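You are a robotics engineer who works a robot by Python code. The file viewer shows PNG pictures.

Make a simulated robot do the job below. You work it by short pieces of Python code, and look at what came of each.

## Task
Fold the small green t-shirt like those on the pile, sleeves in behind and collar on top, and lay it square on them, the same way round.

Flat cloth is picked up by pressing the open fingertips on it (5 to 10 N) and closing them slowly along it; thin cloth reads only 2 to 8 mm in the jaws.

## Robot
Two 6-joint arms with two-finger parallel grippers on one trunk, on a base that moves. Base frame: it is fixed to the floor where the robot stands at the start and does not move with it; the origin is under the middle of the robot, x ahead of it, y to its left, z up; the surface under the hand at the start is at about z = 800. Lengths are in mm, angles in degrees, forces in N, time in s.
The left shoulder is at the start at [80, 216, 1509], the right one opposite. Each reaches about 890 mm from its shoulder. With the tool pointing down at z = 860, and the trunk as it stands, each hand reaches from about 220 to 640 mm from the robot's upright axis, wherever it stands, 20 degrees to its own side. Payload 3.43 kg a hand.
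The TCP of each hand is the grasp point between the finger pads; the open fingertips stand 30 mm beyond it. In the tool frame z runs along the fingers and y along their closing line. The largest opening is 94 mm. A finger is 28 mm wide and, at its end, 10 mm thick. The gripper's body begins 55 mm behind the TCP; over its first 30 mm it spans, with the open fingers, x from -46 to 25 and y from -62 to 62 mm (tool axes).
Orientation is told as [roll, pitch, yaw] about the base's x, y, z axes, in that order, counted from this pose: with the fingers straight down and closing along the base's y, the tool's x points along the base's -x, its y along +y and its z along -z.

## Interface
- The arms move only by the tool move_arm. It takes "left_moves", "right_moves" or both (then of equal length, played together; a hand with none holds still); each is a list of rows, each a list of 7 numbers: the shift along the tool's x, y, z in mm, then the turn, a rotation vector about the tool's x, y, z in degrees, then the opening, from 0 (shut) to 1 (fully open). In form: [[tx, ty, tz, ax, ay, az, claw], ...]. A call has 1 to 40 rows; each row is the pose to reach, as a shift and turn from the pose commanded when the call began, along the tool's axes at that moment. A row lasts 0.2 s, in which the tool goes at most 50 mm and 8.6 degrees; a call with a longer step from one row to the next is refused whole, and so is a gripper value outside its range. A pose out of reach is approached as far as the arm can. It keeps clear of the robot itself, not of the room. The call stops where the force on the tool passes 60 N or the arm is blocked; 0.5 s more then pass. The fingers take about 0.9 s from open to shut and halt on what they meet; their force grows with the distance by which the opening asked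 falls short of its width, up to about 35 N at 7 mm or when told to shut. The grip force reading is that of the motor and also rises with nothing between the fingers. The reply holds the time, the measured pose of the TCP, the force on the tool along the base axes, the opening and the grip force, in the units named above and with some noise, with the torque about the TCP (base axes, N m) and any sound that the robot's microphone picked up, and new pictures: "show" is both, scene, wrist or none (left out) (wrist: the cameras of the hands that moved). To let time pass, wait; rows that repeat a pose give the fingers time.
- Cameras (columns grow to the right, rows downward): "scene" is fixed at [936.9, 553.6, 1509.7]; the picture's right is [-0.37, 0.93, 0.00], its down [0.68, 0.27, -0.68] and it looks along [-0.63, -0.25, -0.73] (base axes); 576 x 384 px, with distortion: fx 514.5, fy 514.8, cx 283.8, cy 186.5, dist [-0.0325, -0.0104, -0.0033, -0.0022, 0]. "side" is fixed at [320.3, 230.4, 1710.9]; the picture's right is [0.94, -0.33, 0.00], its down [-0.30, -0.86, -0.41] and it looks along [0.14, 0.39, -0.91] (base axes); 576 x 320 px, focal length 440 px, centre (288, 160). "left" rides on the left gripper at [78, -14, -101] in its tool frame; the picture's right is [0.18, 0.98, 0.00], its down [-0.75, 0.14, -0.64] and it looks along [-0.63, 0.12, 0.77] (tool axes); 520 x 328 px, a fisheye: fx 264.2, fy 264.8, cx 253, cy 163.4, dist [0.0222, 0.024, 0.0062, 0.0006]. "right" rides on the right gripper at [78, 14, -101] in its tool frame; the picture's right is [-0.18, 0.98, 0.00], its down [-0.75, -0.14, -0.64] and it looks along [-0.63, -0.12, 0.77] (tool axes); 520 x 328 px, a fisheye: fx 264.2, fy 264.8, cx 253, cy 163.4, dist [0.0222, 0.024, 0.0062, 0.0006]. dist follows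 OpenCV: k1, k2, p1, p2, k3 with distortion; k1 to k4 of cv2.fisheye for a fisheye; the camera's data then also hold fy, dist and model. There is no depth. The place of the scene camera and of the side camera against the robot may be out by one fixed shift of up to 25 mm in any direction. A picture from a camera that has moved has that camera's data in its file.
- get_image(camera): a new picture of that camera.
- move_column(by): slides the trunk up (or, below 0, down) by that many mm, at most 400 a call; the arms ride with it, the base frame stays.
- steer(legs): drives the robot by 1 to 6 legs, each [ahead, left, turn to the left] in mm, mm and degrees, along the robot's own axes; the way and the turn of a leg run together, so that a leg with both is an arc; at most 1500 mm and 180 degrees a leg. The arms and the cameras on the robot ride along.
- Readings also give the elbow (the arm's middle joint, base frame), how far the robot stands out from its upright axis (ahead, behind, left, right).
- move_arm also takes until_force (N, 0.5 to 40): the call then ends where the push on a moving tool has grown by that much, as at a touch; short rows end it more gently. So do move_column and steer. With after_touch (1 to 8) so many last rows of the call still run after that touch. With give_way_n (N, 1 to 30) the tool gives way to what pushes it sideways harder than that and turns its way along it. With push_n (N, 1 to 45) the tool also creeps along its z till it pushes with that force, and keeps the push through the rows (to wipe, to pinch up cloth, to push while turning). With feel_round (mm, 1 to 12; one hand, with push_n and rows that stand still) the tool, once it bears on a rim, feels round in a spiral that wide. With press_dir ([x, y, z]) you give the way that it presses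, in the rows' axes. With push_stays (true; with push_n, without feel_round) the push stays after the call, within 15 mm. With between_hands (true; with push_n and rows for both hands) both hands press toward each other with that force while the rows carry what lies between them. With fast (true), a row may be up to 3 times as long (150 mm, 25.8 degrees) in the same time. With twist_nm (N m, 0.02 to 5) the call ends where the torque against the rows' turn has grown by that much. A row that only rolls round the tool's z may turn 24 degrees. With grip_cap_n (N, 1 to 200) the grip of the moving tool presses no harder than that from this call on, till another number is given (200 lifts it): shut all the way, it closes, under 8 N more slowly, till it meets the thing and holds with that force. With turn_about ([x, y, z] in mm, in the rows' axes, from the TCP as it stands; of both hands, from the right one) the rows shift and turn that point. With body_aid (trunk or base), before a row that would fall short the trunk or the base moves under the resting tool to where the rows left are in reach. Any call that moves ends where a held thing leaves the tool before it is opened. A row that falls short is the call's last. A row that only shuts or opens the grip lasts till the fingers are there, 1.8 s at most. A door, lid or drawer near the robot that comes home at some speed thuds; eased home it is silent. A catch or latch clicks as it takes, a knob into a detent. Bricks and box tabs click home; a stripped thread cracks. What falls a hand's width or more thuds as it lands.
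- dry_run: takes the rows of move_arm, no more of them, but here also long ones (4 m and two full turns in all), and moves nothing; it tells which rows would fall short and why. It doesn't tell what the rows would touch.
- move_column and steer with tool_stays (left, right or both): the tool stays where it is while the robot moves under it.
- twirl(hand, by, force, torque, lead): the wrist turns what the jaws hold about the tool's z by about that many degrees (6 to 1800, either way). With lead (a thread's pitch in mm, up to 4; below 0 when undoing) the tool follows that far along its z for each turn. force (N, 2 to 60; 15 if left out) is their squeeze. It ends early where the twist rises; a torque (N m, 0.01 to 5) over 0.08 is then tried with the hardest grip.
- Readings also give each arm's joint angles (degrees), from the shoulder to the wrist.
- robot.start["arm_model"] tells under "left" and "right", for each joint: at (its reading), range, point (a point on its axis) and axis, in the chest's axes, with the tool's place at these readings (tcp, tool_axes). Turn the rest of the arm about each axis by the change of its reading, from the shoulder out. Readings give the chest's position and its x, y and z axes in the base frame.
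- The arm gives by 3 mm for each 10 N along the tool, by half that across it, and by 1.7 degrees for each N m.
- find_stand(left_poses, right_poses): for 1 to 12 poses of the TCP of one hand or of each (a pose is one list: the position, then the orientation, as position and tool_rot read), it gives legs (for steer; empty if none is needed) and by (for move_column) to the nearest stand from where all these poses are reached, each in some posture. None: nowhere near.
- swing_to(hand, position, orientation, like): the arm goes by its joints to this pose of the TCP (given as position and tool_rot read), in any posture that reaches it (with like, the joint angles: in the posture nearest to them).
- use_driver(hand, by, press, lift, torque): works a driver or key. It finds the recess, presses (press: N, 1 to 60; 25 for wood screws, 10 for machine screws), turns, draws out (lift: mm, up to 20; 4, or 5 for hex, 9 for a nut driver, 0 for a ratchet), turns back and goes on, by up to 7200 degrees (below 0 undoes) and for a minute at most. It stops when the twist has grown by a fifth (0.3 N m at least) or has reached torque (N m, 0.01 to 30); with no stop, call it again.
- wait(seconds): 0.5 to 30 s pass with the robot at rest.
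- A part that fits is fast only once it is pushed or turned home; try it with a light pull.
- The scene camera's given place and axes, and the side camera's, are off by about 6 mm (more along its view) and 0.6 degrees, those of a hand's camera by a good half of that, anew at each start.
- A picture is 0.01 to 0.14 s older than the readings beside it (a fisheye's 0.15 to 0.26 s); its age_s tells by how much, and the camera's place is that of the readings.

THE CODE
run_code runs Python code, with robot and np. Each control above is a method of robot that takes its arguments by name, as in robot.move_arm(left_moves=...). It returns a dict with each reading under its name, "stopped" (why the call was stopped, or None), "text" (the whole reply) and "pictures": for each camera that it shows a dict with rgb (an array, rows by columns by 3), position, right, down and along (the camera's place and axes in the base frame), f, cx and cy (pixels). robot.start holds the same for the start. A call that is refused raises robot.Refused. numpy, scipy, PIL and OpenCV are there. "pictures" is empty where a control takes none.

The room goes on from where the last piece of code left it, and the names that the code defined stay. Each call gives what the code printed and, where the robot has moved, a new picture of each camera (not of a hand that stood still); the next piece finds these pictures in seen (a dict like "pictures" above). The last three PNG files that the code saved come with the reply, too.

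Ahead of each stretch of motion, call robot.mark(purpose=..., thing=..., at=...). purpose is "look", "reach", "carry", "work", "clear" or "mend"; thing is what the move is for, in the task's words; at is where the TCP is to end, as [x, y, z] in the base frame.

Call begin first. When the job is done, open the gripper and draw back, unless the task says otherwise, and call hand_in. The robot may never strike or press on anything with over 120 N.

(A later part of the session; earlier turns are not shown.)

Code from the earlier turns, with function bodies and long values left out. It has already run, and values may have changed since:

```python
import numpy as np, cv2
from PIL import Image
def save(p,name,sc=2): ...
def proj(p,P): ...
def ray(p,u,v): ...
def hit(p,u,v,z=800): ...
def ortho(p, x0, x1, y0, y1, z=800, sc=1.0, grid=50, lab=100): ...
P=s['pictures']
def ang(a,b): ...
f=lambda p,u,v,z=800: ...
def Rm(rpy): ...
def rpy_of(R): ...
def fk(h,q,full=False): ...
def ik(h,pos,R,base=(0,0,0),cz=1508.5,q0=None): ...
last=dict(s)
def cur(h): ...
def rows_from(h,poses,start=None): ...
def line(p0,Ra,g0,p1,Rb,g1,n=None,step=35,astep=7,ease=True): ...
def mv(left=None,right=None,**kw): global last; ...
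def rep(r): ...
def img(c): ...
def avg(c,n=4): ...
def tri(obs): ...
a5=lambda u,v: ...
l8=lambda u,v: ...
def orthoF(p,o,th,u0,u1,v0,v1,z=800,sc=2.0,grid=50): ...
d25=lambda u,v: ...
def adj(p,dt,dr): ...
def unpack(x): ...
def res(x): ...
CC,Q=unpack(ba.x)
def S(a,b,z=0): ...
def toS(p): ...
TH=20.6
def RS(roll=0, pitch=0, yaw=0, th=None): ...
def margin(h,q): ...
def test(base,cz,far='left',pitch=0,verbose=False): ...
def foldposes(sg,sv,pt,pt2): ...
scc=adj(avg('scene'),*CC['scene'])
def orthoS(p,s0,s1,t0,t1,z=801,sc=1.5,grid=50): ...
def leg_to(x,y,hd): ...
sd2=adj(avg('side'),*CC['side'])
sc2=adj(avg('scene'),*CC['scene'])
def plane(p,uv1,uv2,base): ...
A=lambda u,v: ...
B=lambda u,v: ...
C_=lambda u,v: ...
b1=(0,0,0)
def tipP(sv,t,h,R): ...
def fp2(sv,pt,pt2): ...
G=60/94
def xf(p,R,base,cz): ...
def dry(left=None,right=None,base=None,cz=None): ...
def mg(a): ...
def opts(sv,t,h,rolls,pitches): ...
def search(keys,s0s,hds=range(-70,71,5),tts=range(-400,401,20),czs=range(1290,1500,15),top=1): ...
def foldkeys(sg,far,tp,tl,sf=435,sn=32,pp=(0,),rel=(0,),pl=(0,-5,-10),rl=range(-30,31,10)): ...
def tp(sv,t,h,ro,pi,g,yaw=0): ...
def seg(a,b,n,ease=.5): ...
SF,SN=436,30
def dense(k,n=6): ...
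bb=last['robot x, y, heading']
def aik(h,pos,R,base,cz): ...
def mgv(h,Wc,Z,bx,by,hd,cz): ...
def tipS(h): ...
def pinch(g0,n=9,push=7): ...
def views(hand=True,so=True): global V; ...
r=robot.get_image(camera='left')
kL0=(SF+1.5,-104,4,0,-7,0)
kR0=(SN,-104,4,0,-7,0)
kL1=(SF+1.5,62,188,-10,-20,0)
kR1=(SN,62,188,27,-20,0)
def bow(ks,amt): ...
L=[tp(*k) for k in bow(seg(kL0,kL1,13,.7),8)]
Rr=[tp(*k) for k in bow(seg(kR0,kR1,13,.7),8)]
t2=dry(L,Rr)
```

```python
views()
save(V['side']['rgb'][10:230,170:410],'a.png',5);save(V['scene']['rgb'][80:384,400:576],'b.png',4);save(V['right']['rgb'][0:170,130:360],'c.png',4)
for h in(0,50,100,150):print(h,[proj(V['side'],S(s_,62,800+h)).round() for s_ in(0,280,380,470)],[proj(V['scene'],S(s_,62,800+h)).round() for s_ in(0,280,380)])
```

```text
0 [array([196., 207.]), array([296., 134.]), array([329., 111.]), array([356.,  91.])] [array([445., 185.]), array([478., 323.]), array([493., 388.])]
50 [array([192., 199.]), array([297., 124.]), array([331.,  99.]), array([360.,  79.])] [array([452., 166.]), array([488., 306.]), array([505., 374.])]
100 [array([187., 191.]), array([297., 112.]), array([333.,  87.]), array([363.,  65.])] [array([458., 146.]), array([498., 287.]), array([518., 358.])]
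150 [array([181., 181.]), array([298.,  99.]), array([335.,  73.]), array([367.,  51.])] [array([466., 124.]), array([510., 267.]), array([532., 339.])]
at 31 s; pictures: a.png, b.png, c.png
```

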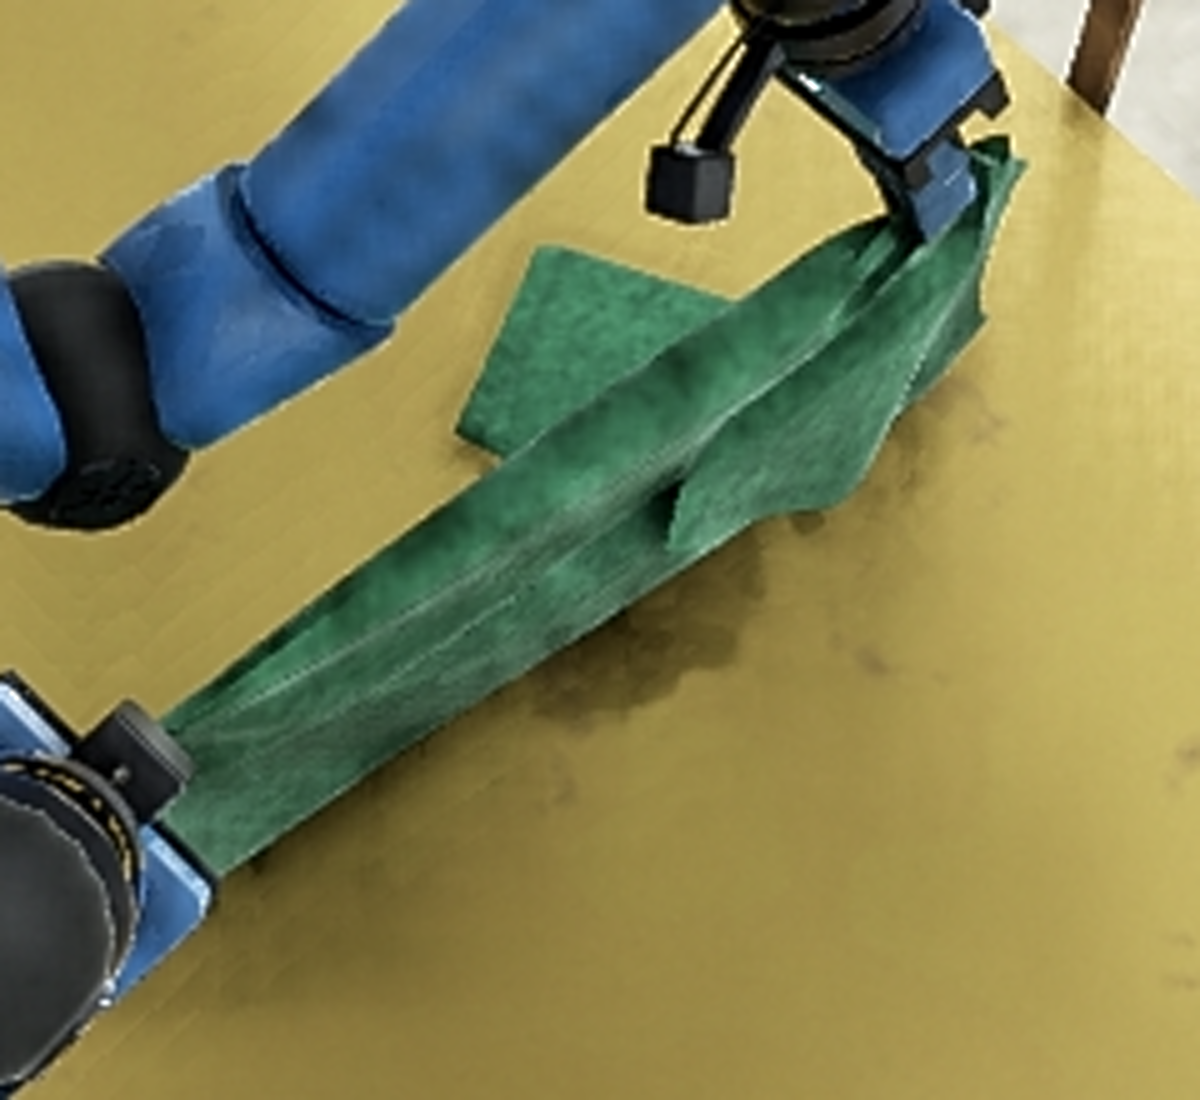

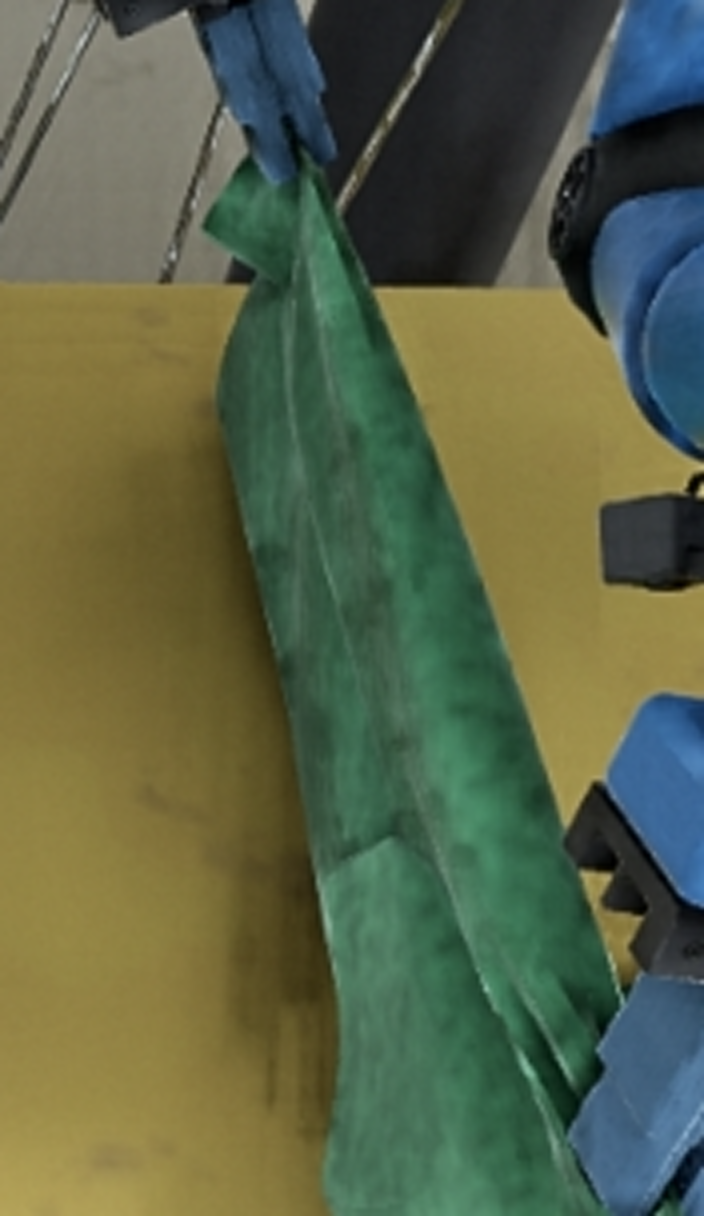

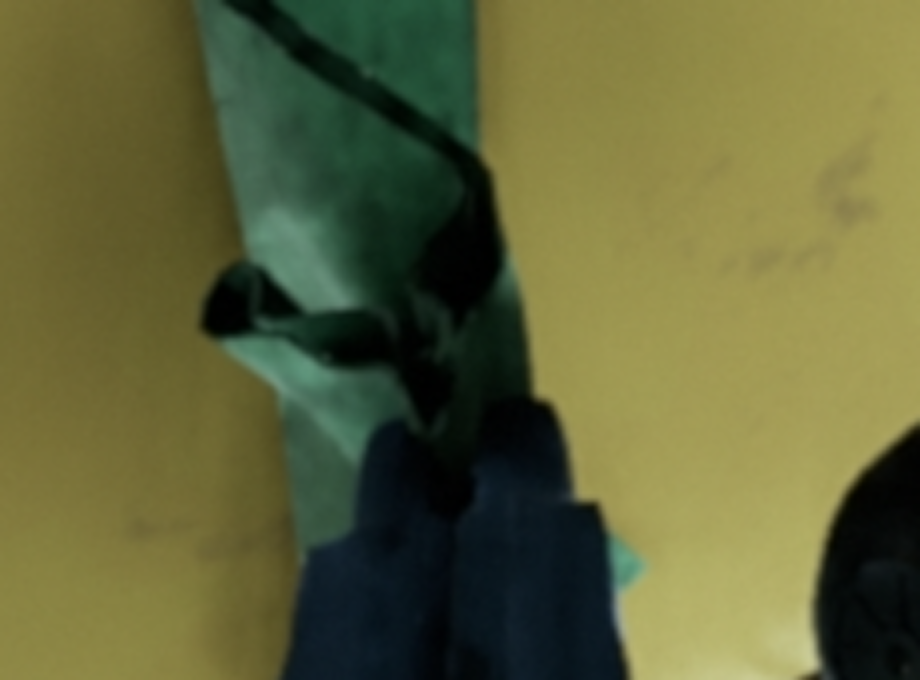

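```python
def T(obs):
    x,e=tri(obs);x=toS(x);x[2]-=800;return x.round(),e
print('tip',T([(V['side'],339,110),(V['scene'],481,377)]))
print('low',T([(V['side'],303.5,119.5),(V['scene'],481,300)]))
print('pit',T([(V['side'],306.5,105),(V['scene'],498,289)]))
print('hem corner',T([(V['right'],130+203/4,325/4),(V['scene'],400+205/4,80+228/4)]))
print('left sleeve',toS(hit(V['side'],170+535/5,10+247/5,803)).round(),toS(hit(V['side'],170+456/5,10+431/5,803)).round())
```

```text
tip (array([381.,  33.,  40.]), [np.float64(0.4), np.float64(0.4)])
low (array([287.,  46.,  78.]), [np.float64(2.8), np.float64(2.8)])
pit (array([296.,  52., 123.]), [np.float64(1.1), np.float64(1.1)])
hem corner (array([ 21.,  35., 139.]), [np.float64(1.4), np.float64(1.4)])
left sleeve [377. 255. 803.] [279. 194. 803.]
at 31 s; pictures: none, as the robot has not moved
```

```python
from scipy.interpolate import PchipInterpolator
def spline(keys,n,ease=.6,w=None):
    K=np.array(keys,float)
    d=np.r_[0,np.cumsum(np.linalg.norm(np.diff(K[:,:3],axis=0),axis=1))] if w is None else np.array(w,float)
    f=PchipInterpolator(d/d[-1],K);x=np.arange(1,n+1)/n;x=(1-ease)*x+ease*(3*x*x-2*x**3);return list(f(x))
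sf=SF+1
kL=[(sf,62,183,-10,-20,0),(sf,54,150,-5,-20,0),(sf,0,119,0,-20,0),(sf,-75,58,0,-19,0),(sf,-140,14,0,-18,0)]
kR=[(SN+1,62,185,27,-20,0),(SN+1,54,150,30,-20,0),(SN+1,0,119,35,-18,0),(SN+1,-75,56,40,-14,0),(SN+1,-140,15,35,-12,0)]
w=[0,35,97,194,273]
L=[tp(*k) for k in spline(kL,20,w=w)];Rr=[tp(*k) for k in spline(kR,20,w=w)]
cz=last['chest position'][2]
print([round(float(mg(aik('left',p,R,bb,cz))),1) for p,R,g in L]);print([round(float(mg(aik('right',p,R,bb,cz))),1) for p,R,g in Rr])
t2=dry(L,Rr);print(t2)
if 'every row' in t2:
    robot.mark(purpose='work',thing='small green t-shirt, fold right side in behind',at=[float(x) for x in L[-1][0]])
    mv(L,Rr);print(tipS('left'),tipS('right'))
```

```text
[6.7, 7.8, 9.0, 10.1, 11.2, 12.3, 13.6, 15.3, 17.3, 19.5, 21.7, 23.9, 21.1, 18.3, 15.6, 13.1, 10.8, 8.8, 7.2, 5.9]
[3.2, 4.5, 6.0, 7.1, 7.6, 7.5, 7.0, 6.9, 7.1, 7.4, 7.8, 8.2, 8.8, 9.5, 10.2, 11.0, 11.9, 12.7, 13.4, 13.1]
every row is in reach
t 35.5 stopped None
  left [706.1, 525.5, 843.0] [0.1, -18.1, 20.6] F [-1.8, 1.7, -0.8] w 5.0 g 35.0 q [19.3, 42.5, 0.0, 46.6, -12.1, -75.5, 42.0]
  right [337.2, 368.0, 839.0] [35.0, -11.8, 20.8] F [-1.0, 1.5, -0.7] w 4.0 g 35.0 q [-26.1, 31.6, 0.0, 59.8, 35.5, -101.4, -33.4]
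  base [-107.7, 584.8, -39.1] chest [-105.5, 584.5, 1322.4]
  > left joints allow a turn about the tool's z of: [210.0, -130.0]
  > right joints allow a turn about the tool's z of: [200.0, -130.0]
[ 436.36966244 -140.07507841   14.48457148] [  31.28726688 -140.53770087   14.94476332]
at 35 s; pictures: scene, right, left, side
```

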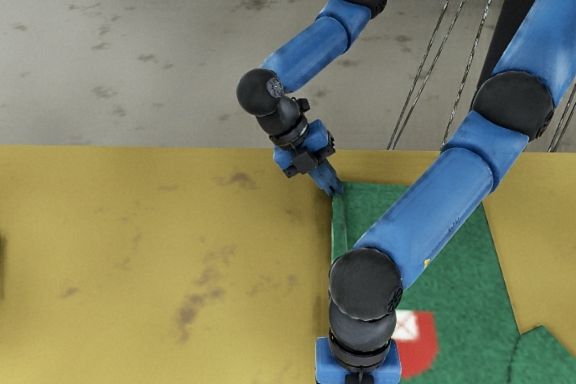

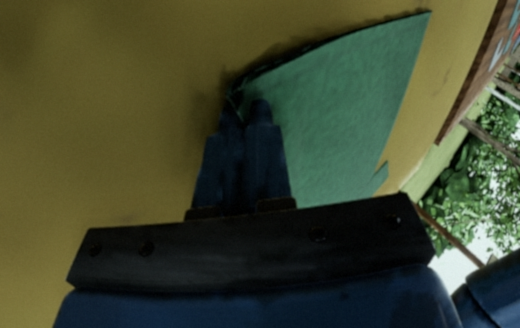

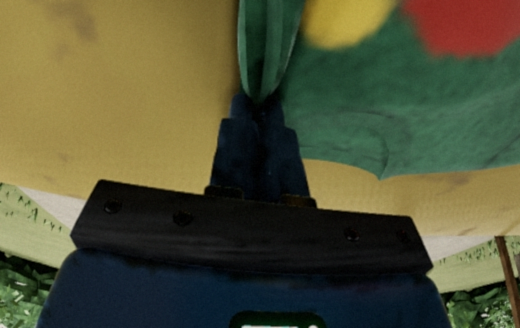

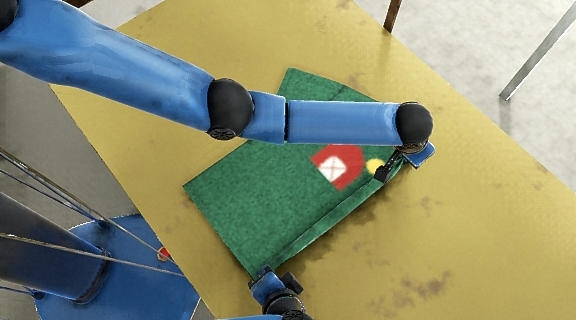

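```python
views()
save(V['side']['rgb'][50:310,160:460],'a.png',4);save(V['left']['rgb'][0:200,150:420],'b.png',4);save(V['right']['rgb'][0:150,180:440],'c.png',5)
```

```text
at 35 s; pictures: a.png, b.png, c.png
```

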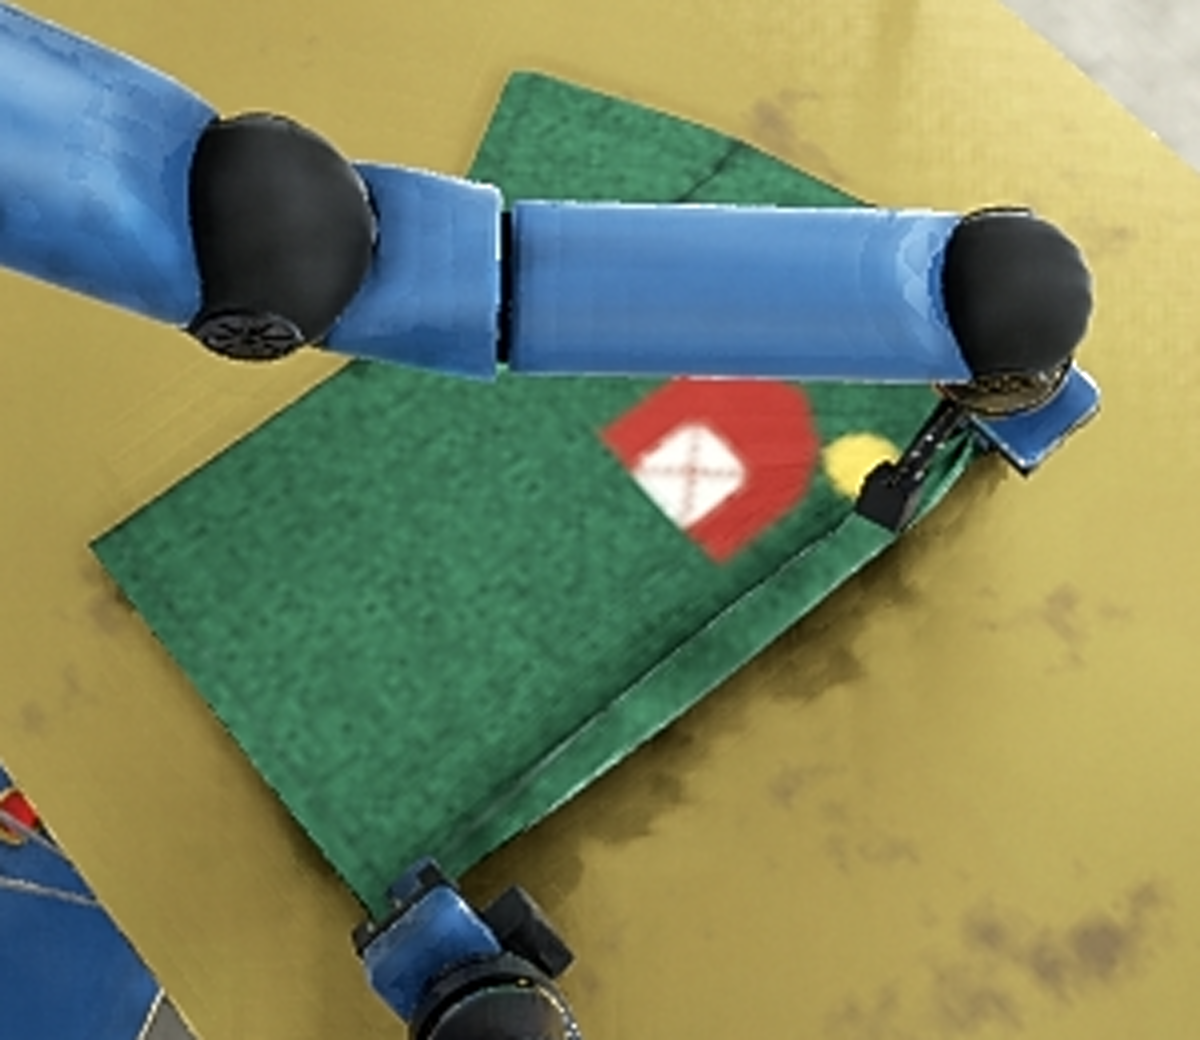

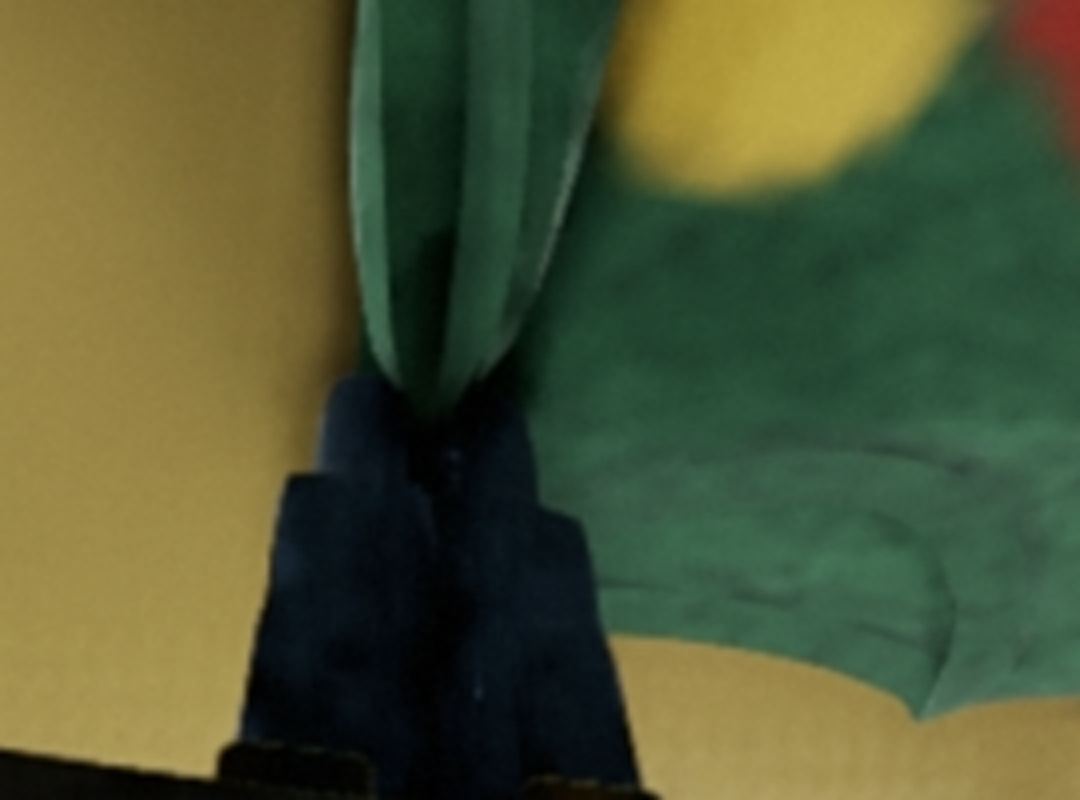

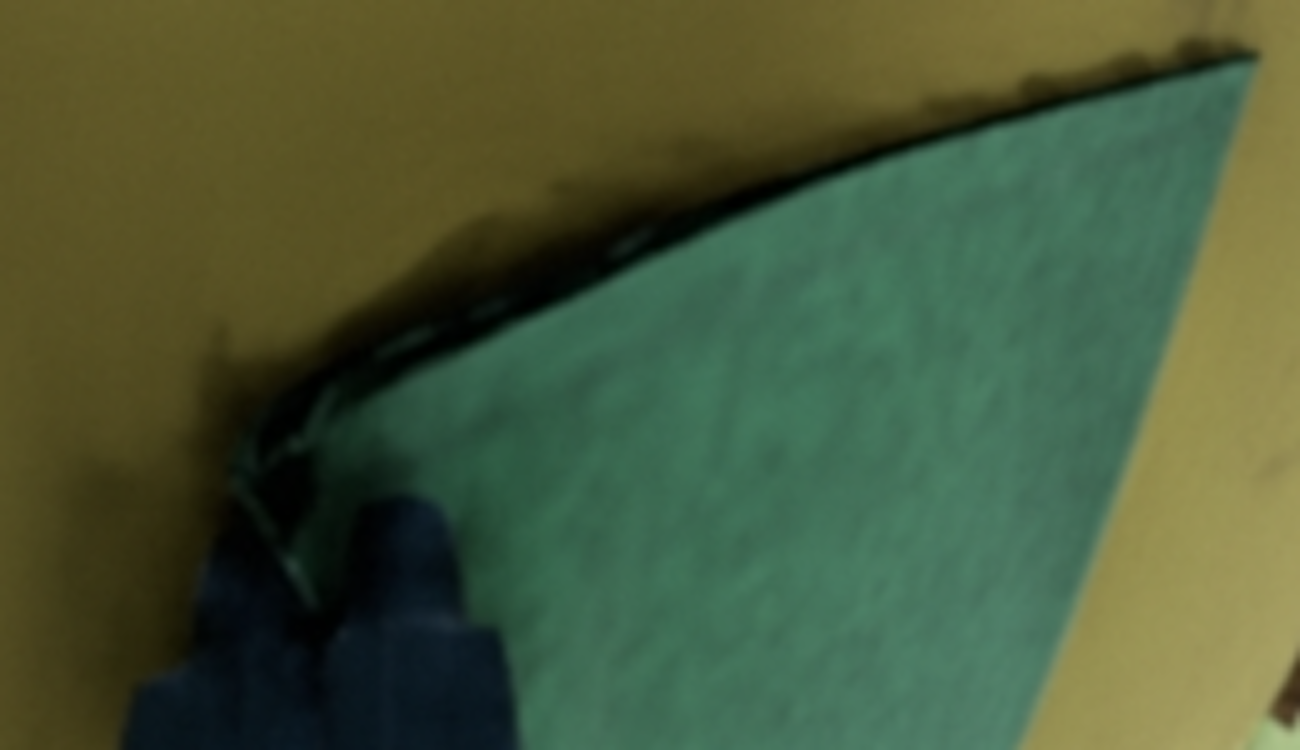

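```python
kL=[(sf,-140,14,0,-18,0),(sf,-141,13,0,-18,.15),(sf,-147,13,0,-18,.35),(sf,-154,14,0,-18,.55),(sf,-160,16,0,-18,G),(sf,-163,20,0,-18,G)][1:]
kR=[(SN+1,-141,18,35,-12,.15),(SN+1,-147,22,33,-12,.35),(SN+1,-154,26,30,-12,.55),(SN+1,-160,30,27,-12,G),(SN+1,-165,35,24,-12,G)]
L=[tp(*k) for k in kL];Rr=[tp(*k) for k in kR]
t2=dry(L,Rr);print(t2)
if 'every row' in t2:
    robot.mark(purpose='clear',thing='small green t-shirt',at=[float(x) for x in L[-1][0]])
    mv(L,Rr);print(tipS('left'),tipS('right'))
```

```text
every row is in reach
t 36.9 stopped None
  left [715.2, 504.6, 848.4] [0.1, -18.0, 20.5] F [-2.5, -0.4, -3.4] w 59.7 g 0.1 q [17.7, 47.2, 0.0, 38.7, -12.5, -72.7, 44.2]
  right [343.6, 348.9, 861.9] [23.9, -12.2, 20.5] F [-1.8, 0.4, -0.6] w 60.1 g 0.2 q [-27.0, 28.9, 0.0, 71.8, 27.2, -102.7, -29.5]
  base [-107.7, 584.8, -39.1] chest [-105.5, 584.7, 1322.4]
  > left joints allow a turn about the tool's z of: [210.0, -120.0]
  > right joints allow a turn about the tool's z of: [200.0, -140.0]
[ 437.48460805 -162.85666185   19.86834797] [  31.40990719 -165.7488418    35.09180958]
at 37 s; pictures: scene, right, left, side
```

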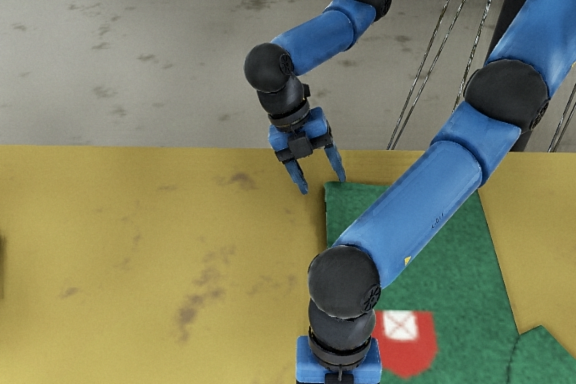

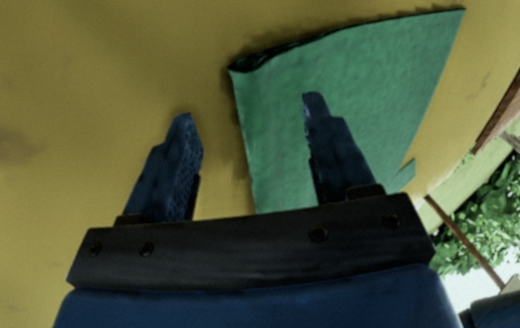

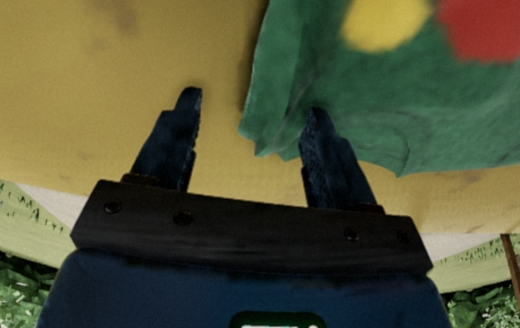

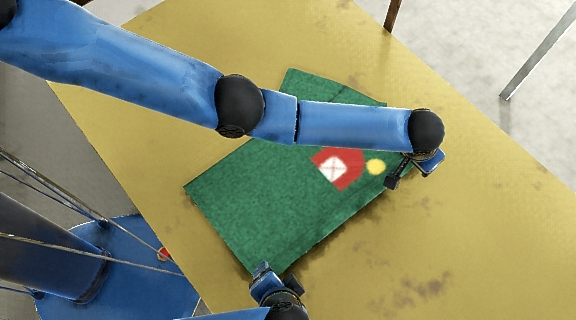

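```python
views()
Image.fromarray(orthoS(V['side'],-60,560,-300,300,z=805,sc=1.8)).save('a.png')
a=orthoS(V['left'],340,560,-300,100,z=808,sc=2.5);b=orthoS(V['right'],-60,160,-250,150,z=808,sc=2.5)
Image.fromarray(np.vstack([a,b])).save('b.png')
save(V['right']['rgb'][0:150,200:400],'c.png',6)
```

```text
at 37 s; pictures: a.png, b.png, c.png
```

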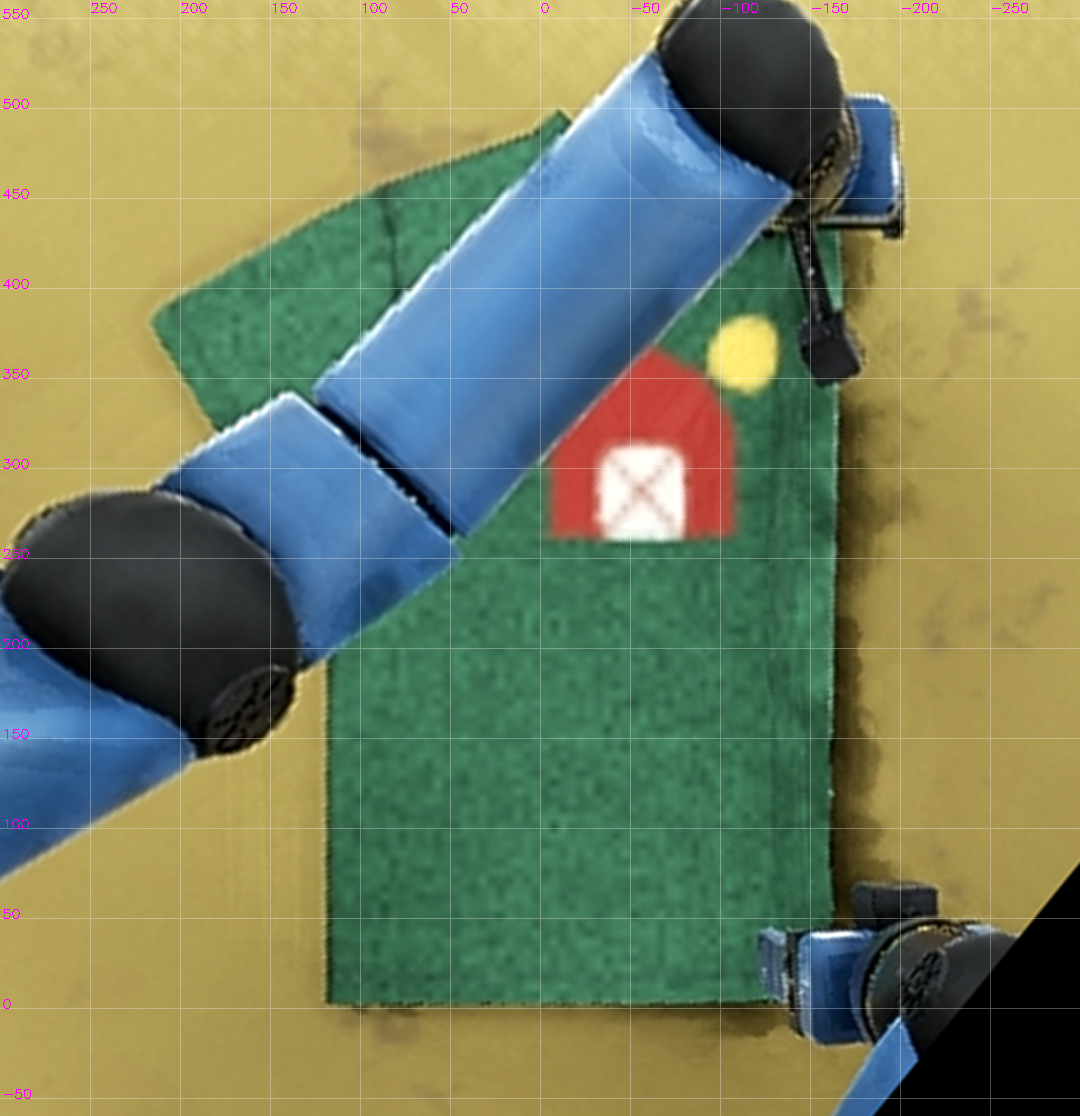

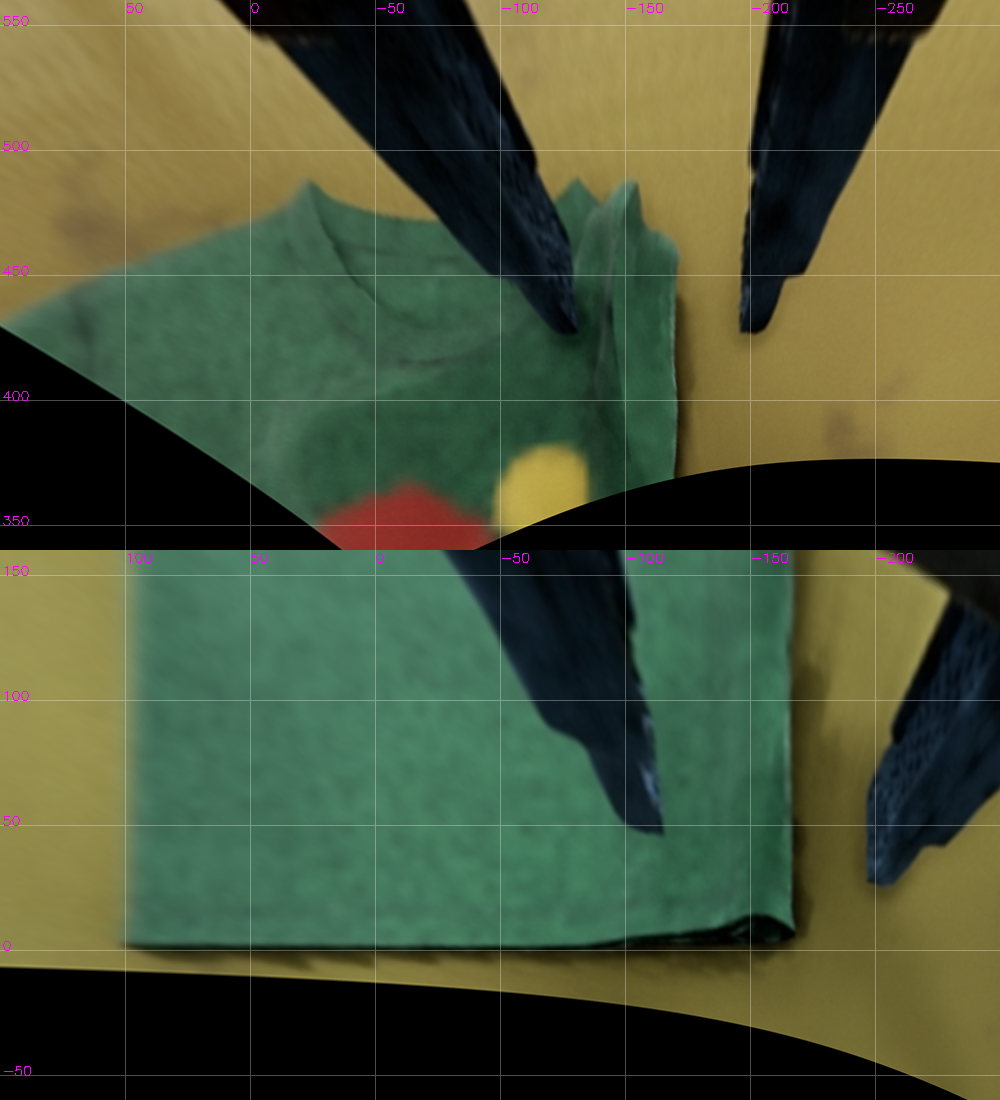

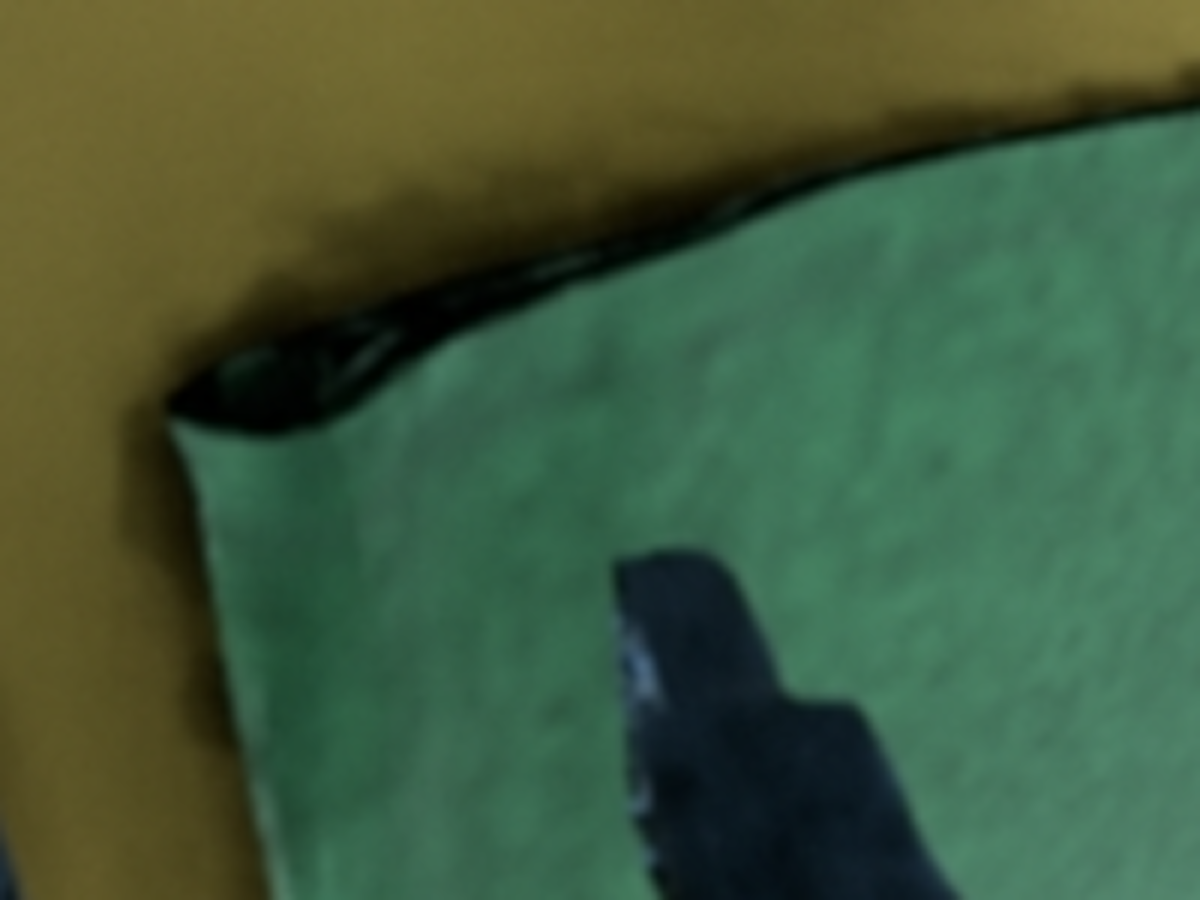

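```python
def keys2(far,tpn=37,tl=-165,tr=40,rn=-30,rf=(0,)):
    near='right' if far=='left' else 'left';K=[]
    for h,sv,rr in((far,436,rf),(near,30,(rn,))):
        K+=[(h,opts(sv,tpn,0,[0],(0,-7))),(h,opts(sv,tl,178,range(-35,36,5),(-10,-15,-20))),(h,opts(sv,tr,14,rr,(-5,-10,-15,-20))),(h,opts(sv,tr+22,28,[x*.7 for x in rr],(-5,-10,-15,-20)))]
    return K
for far in('left','right'):
  for rn in(-35,-25):
    for s0 in(-314,-295):
        print(far,rn,search(keys2(far,rn=rn),[s0],hds=range(-70,71,5),tts=range(-500,501,20),czs=range(1260,1440,10)))
```

```text
left -35 (np.float64(2.1), array([-314.,  340.,  -50., 1260.]), [((0, -7), 2.1), ((-35, -20), 6.2), ((0, -20), 12.2), ((0.0, -20), 16.7), ((0, -7), 5.2), ((-35, -20), 10.7), ((-35, -5), 2.5), ((-24.5, -10), 4.4)])
left -35 (np.float64(3.8), array([-295.,  400.,  -60., 1260.]), [((0, -7), 4.4), ((-35, -20), 7.6), ((0, -20), 14.0), ((0.0, -20), 18.7), ((0, -7), 7.9), ((-35, -20), 17.7), ((-35, -20), 3.8), ((-24.5, -20), 6.0)])
left -25 (np.float64(4.5), array([-314.,  320.,  -50., 1260.]), [((0, -7), 4.9), ((-35, -20), 9.6), ((0, -20), 15.2), ((0.0, -20), 19.5), ((0, -7), 5.0), ((-35, -20), 9.3), ((-25, -5), 4.5), ((-17.5, -15), 5.2)])
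left -25 (np.float64(6.1), array([-295.,  380.,  -60., 1260.]), [((0, -7), 7.4), ((-35, -20), 11.1), ((0, -20), 17.2), ((0.0, -20), 21.8), ((0, -7), 7.4), ((-35, -20), 16.1), ((-25, -20), 6.1), ((-17.5, -20), 7.1)])
right -35 (np.float64(4.9), array([-314., -240.,   55., 1300.]), [((0, -7), 5.6), ((35, -20), 9.7), ((0, -20), 15.0), ((0.0, -20), 13.3), ((0, -7), 12.8), ((-35, -20), 4.9), ((-35, -20), 14.3), ((-24.5, -20), 14.0)])
right -35 (np.float64(5.7), array([-295., -200.,   45., 1300.]), [((0, -7), 7.0), ((35, -20), 9.2), ((0, -20), 16.3), ((0.0, -20), 14.6), ((0, -7), 9.5), ((-35, -20), 5.7), ((-35, -20), 13.5), ((-24.5, -20), 12.7)])
right -25 (np.float64(4.9), array([-314., -240.,   55., 1300.]), [((0, -7), 5.6), ((35, -20), 9.7), ((0, -20), 15.0), ((0.0, -20), 13.3), ((0, -7), 12.8), ((-35, -20), 4.9), ((-25, -20), 16.6), ((-17.5, -20), 15.6)])
right -25 (np.float64(5.7), array([-295., -200.,   45., 1300.]), [((0, -7), 7.0), ((35, -20), 9.2), ((0, -20), 16.3), ((0.0, -20), 14.6), ((0, -7), 9.5), ((-35, -20), 5.7), ((-25, -20), 16.0), ((-17.5, -20), 14.4)])
at 37 s; pictures: none, as the robot has not moved
```

```python
res_=search(keys2('left',rn=-32,tl=-160),[-305],hds=np.arange(-66,-44,1.),tts=range(300,440,5),czs=range(1220,1300,5));print(res_)
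save(V['side']['rgb'][150:320,0:230],'a.png',5);save(V['scene']['rgb'][0:170,340:576],'b.png',5)
_,g_,_=res_;b2_=S(g_[0],g_[1]);B2=(b2_[0],b2_[1],TH+g_[2]);CZ2=g_[3]
kL=[(436,37,0,0,-7,0),(436,-160,178,-33,-20,0),(436,-60,100,-20,-18,0),(436,40,14,-20,-14,0),(436,62,25,-15,-14,0)]
kR=[(30,37,0,0,-7,0),(30,-160,178,-30,-20,0),(30,-60,100,-33,-16,0),(30,40,14,-32,-12,0),(30,62,30,-22,-12,0)]
for h,k in(('left',kL),('right',kR)): print([round(float(mg(aik(h,p,R,B2,CZ2))),1) for p,R,g in dense(k)])
print(dry(dense(kL),dense(kR),B2,CZ2))
```

```text
(np.float64(4.9), array([-305.,  415.,  -63., 1225.]), [((0, -7), 5.2), ((-35, -20), 7.6), ((0, -20), 15.0), ((0.0, -20), 19.6), ((0, -7), 4.9), ((-35, -20), 16.2), ((-32, -20), 4.9), ((-22.4, -20), 6.8)])
[5.2, 7.0, 8.2, 8.8, 8.8, 8.1, 6.8, 8.3, 9.7, 11.0, 12.2, 13.3, 14.3, 15.9, 17.4, 18.7, 19.9, 20.8, 21.5, 21.9, 22.2, 22.6, 22.9, 23.2, 22.8]
[4.9, 4.5, 4.9, 5.9, 7.7, 10.1, 13.1, 13.3, 13.5, 13.8, 14.1, 14.5, 15.0, 14.2, 12.3, 10.3, 8.3, 6.3, 4.3, 4.5, 4.8, 5.1, 5.5, 5.8, 6.1]
every row is in reach
at 37 s; pictures: scene, side, a.png, b.png
```

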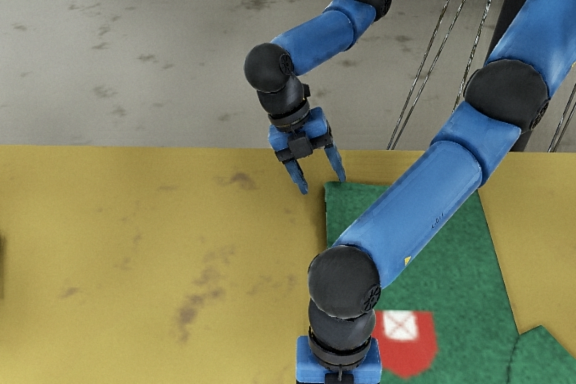

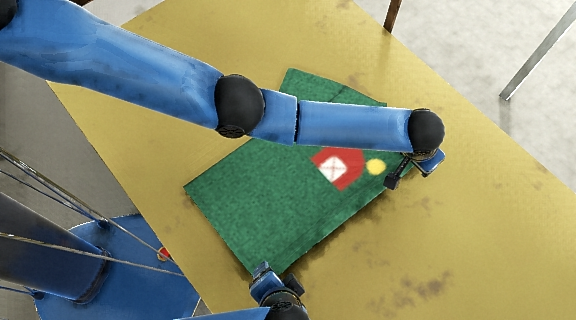

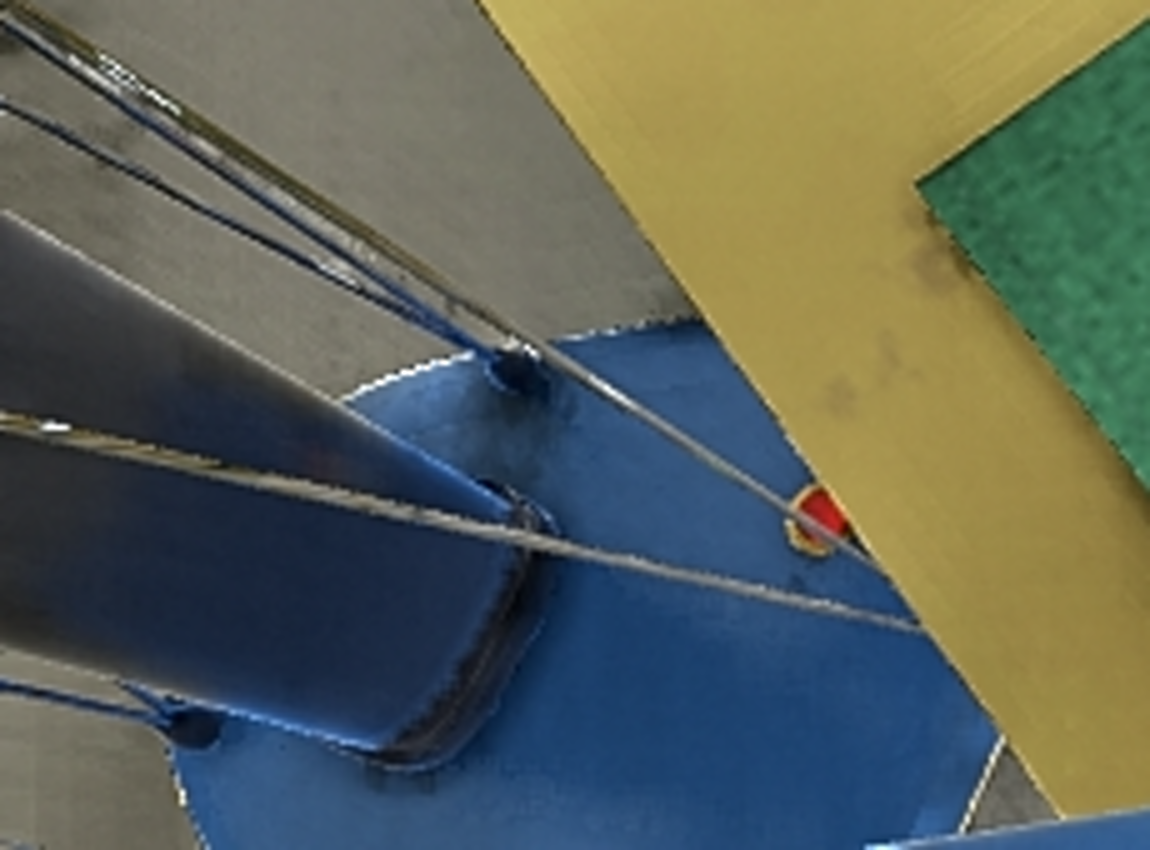

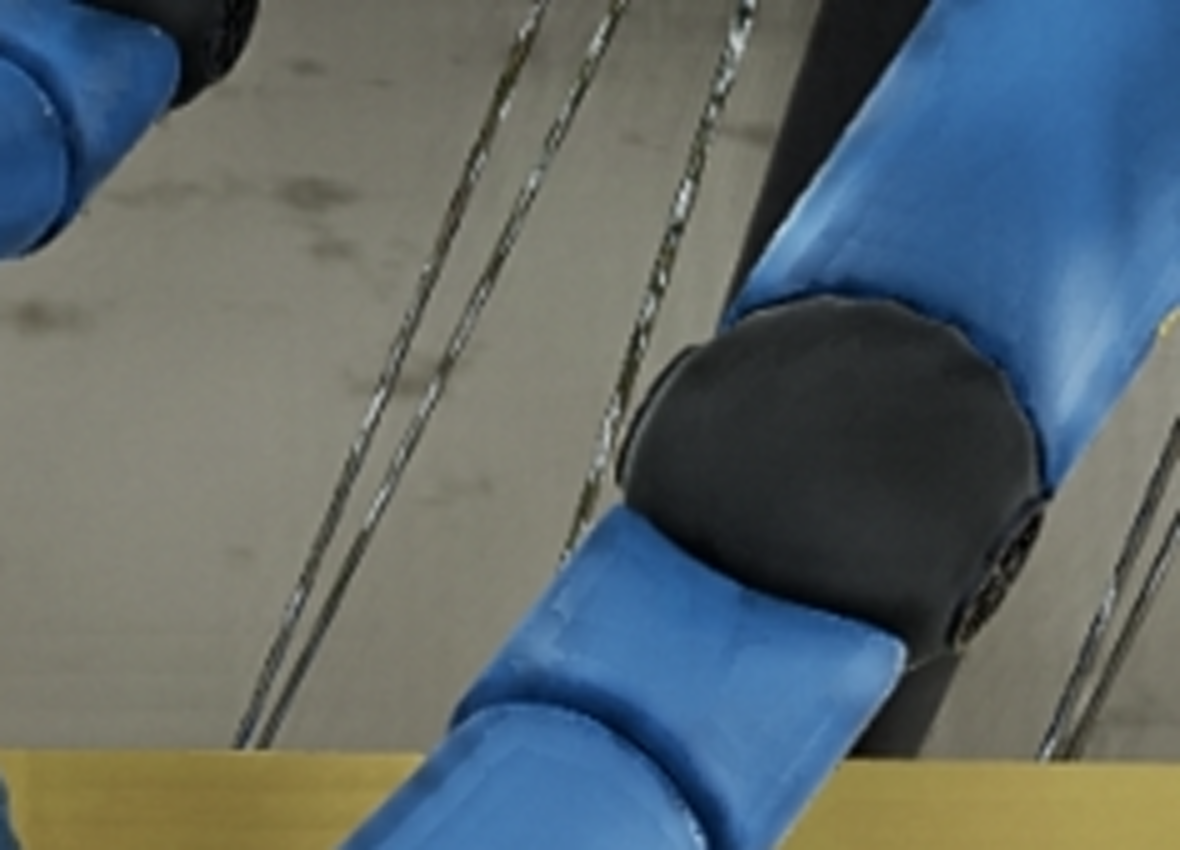

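```python
a=orthoF(sd2,(-190.9,528.3),-39.0,-400,400,-400,400,z=290,sc=1.0,grid=100)
b=orthoF(V['side'],bb[:2],bb[2],-400,400,-400,400,z=290,sc=1.0,grid=100)
Image.fromarray(np.hstack([a,b])).save('a.png')
# leg seen by the right hand camera after the first drive
cam=dict(P['right']);p0=np.array([255.5,-15.3,1120.0]);Rr_=Rm([0.1,-7.9,-29.1]);Rs=Rm([0,0,0])
cam['position']=p0+Rr_@Rs.T@(P['right']['position']-np.array([458.7,41.4,1038.3]))
for k in('right','down','along'):cam[k]=Rr_@Rs.T@P['right'][k]
print(toS(hit(cam,226,55,0)).round(),toS(hit(cam,201,102,0)).round(),toS(hit(cam,185,197,800)).round())
```

```text
[ -50. -928.    0.] [  -49. -1243.     0.] [ -97. -997.  800.]
at 37 s; pictures: a.png
```

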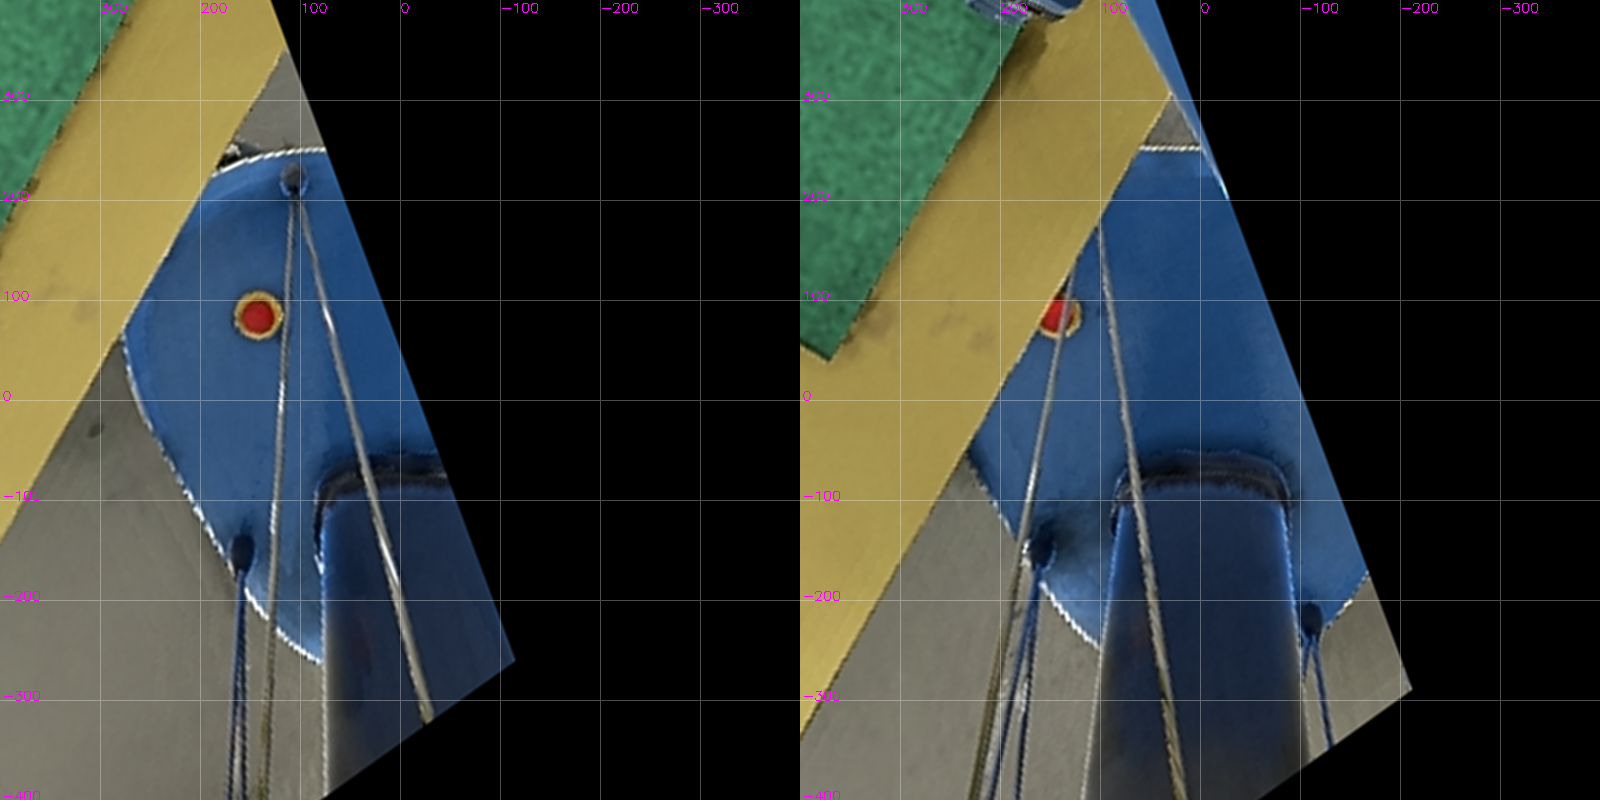

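```python
b2=(-190.9,528.3,-39.0)
rods2={'R1':[plane(sc2,B(160,890),B(452,0),b2),plane(scc,C_(240,880),C_(183,0),b1)],'R2':[plane(sc2,B(180,890),B(535,0),b2),plane(scc,C_(255,880),C_(243,0),b1)]}
for k,pl in rods2.items():
    for z in(300,700,800,1000):
        M=np.array([n[:2] for n,d in pl]);y=np.array([d-n[2]*z for n,d in pl]);x=np.linalg.lstsq(M,y,rcond=None)[0];print(k,z,x.round())
res_=search(keys2('right',rn=-35,tl=-165,rf=(-20,)),[-314],hds=np.arange(30,70,1.),tts=range(-340,-100,5),czs=range(1260,1380,5));print(res_)
for czz in(1300,1322):print(search(keys2('right',rn=-35,tl=-165,rf=(-15,)),[-314],hds=np.arange(30,70,1.),tts=range(-340,-100,5),czs=[czz]))
```

```text
R1 300 [ 130. -172.]
R1 700 [  92. -141.]
R1 800 [  83. -133.]
R1 1000 [  64. -117.]
R2 300 [ 100. -192.]
R2 700 [  38. -159.]
R2 800 [  22. -151.]
R2 1000 [  -9. -134.]
(np.float64(3.8), array([-314., -190.,   46., 1275.]), [((0, -7), 7.8), ((35, -20), 6.8), ((-20, -20), 3.9), ((-14.0, -20), 6.5), ((0, -7), 6.3), ((-35, -20), 3.8), ((-35, -20), 12.2), ((-24.5, -20), 10.7)])
(np.float64(4.9), array([-314., -235.,   54., 1300.]), [((0, -7), 5.6), ((35, -20), 9.7), ((-15, -20), 4.9), ((-10.5, -20), 6.4), ((0, -7), 12.5), ((-35, -20), 4.9), ((-35, -20), 14.3), ((-24.5, -20), 13.9)])
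(np.float64(3.6), array([-314., -185.,   46., 1322.]), [((0, -7), 3.6), ((35, -20), 12.1), ((-15, -20), 3.6), ((-10.5, -20), 5.2), ((0, -7), 13.0), ((-35, -10), 3.7), ((-35, -20), 18.8), ((-24.5, -20), 18.0)])
at 37 s; pictures: none, as the robot has not moved
```

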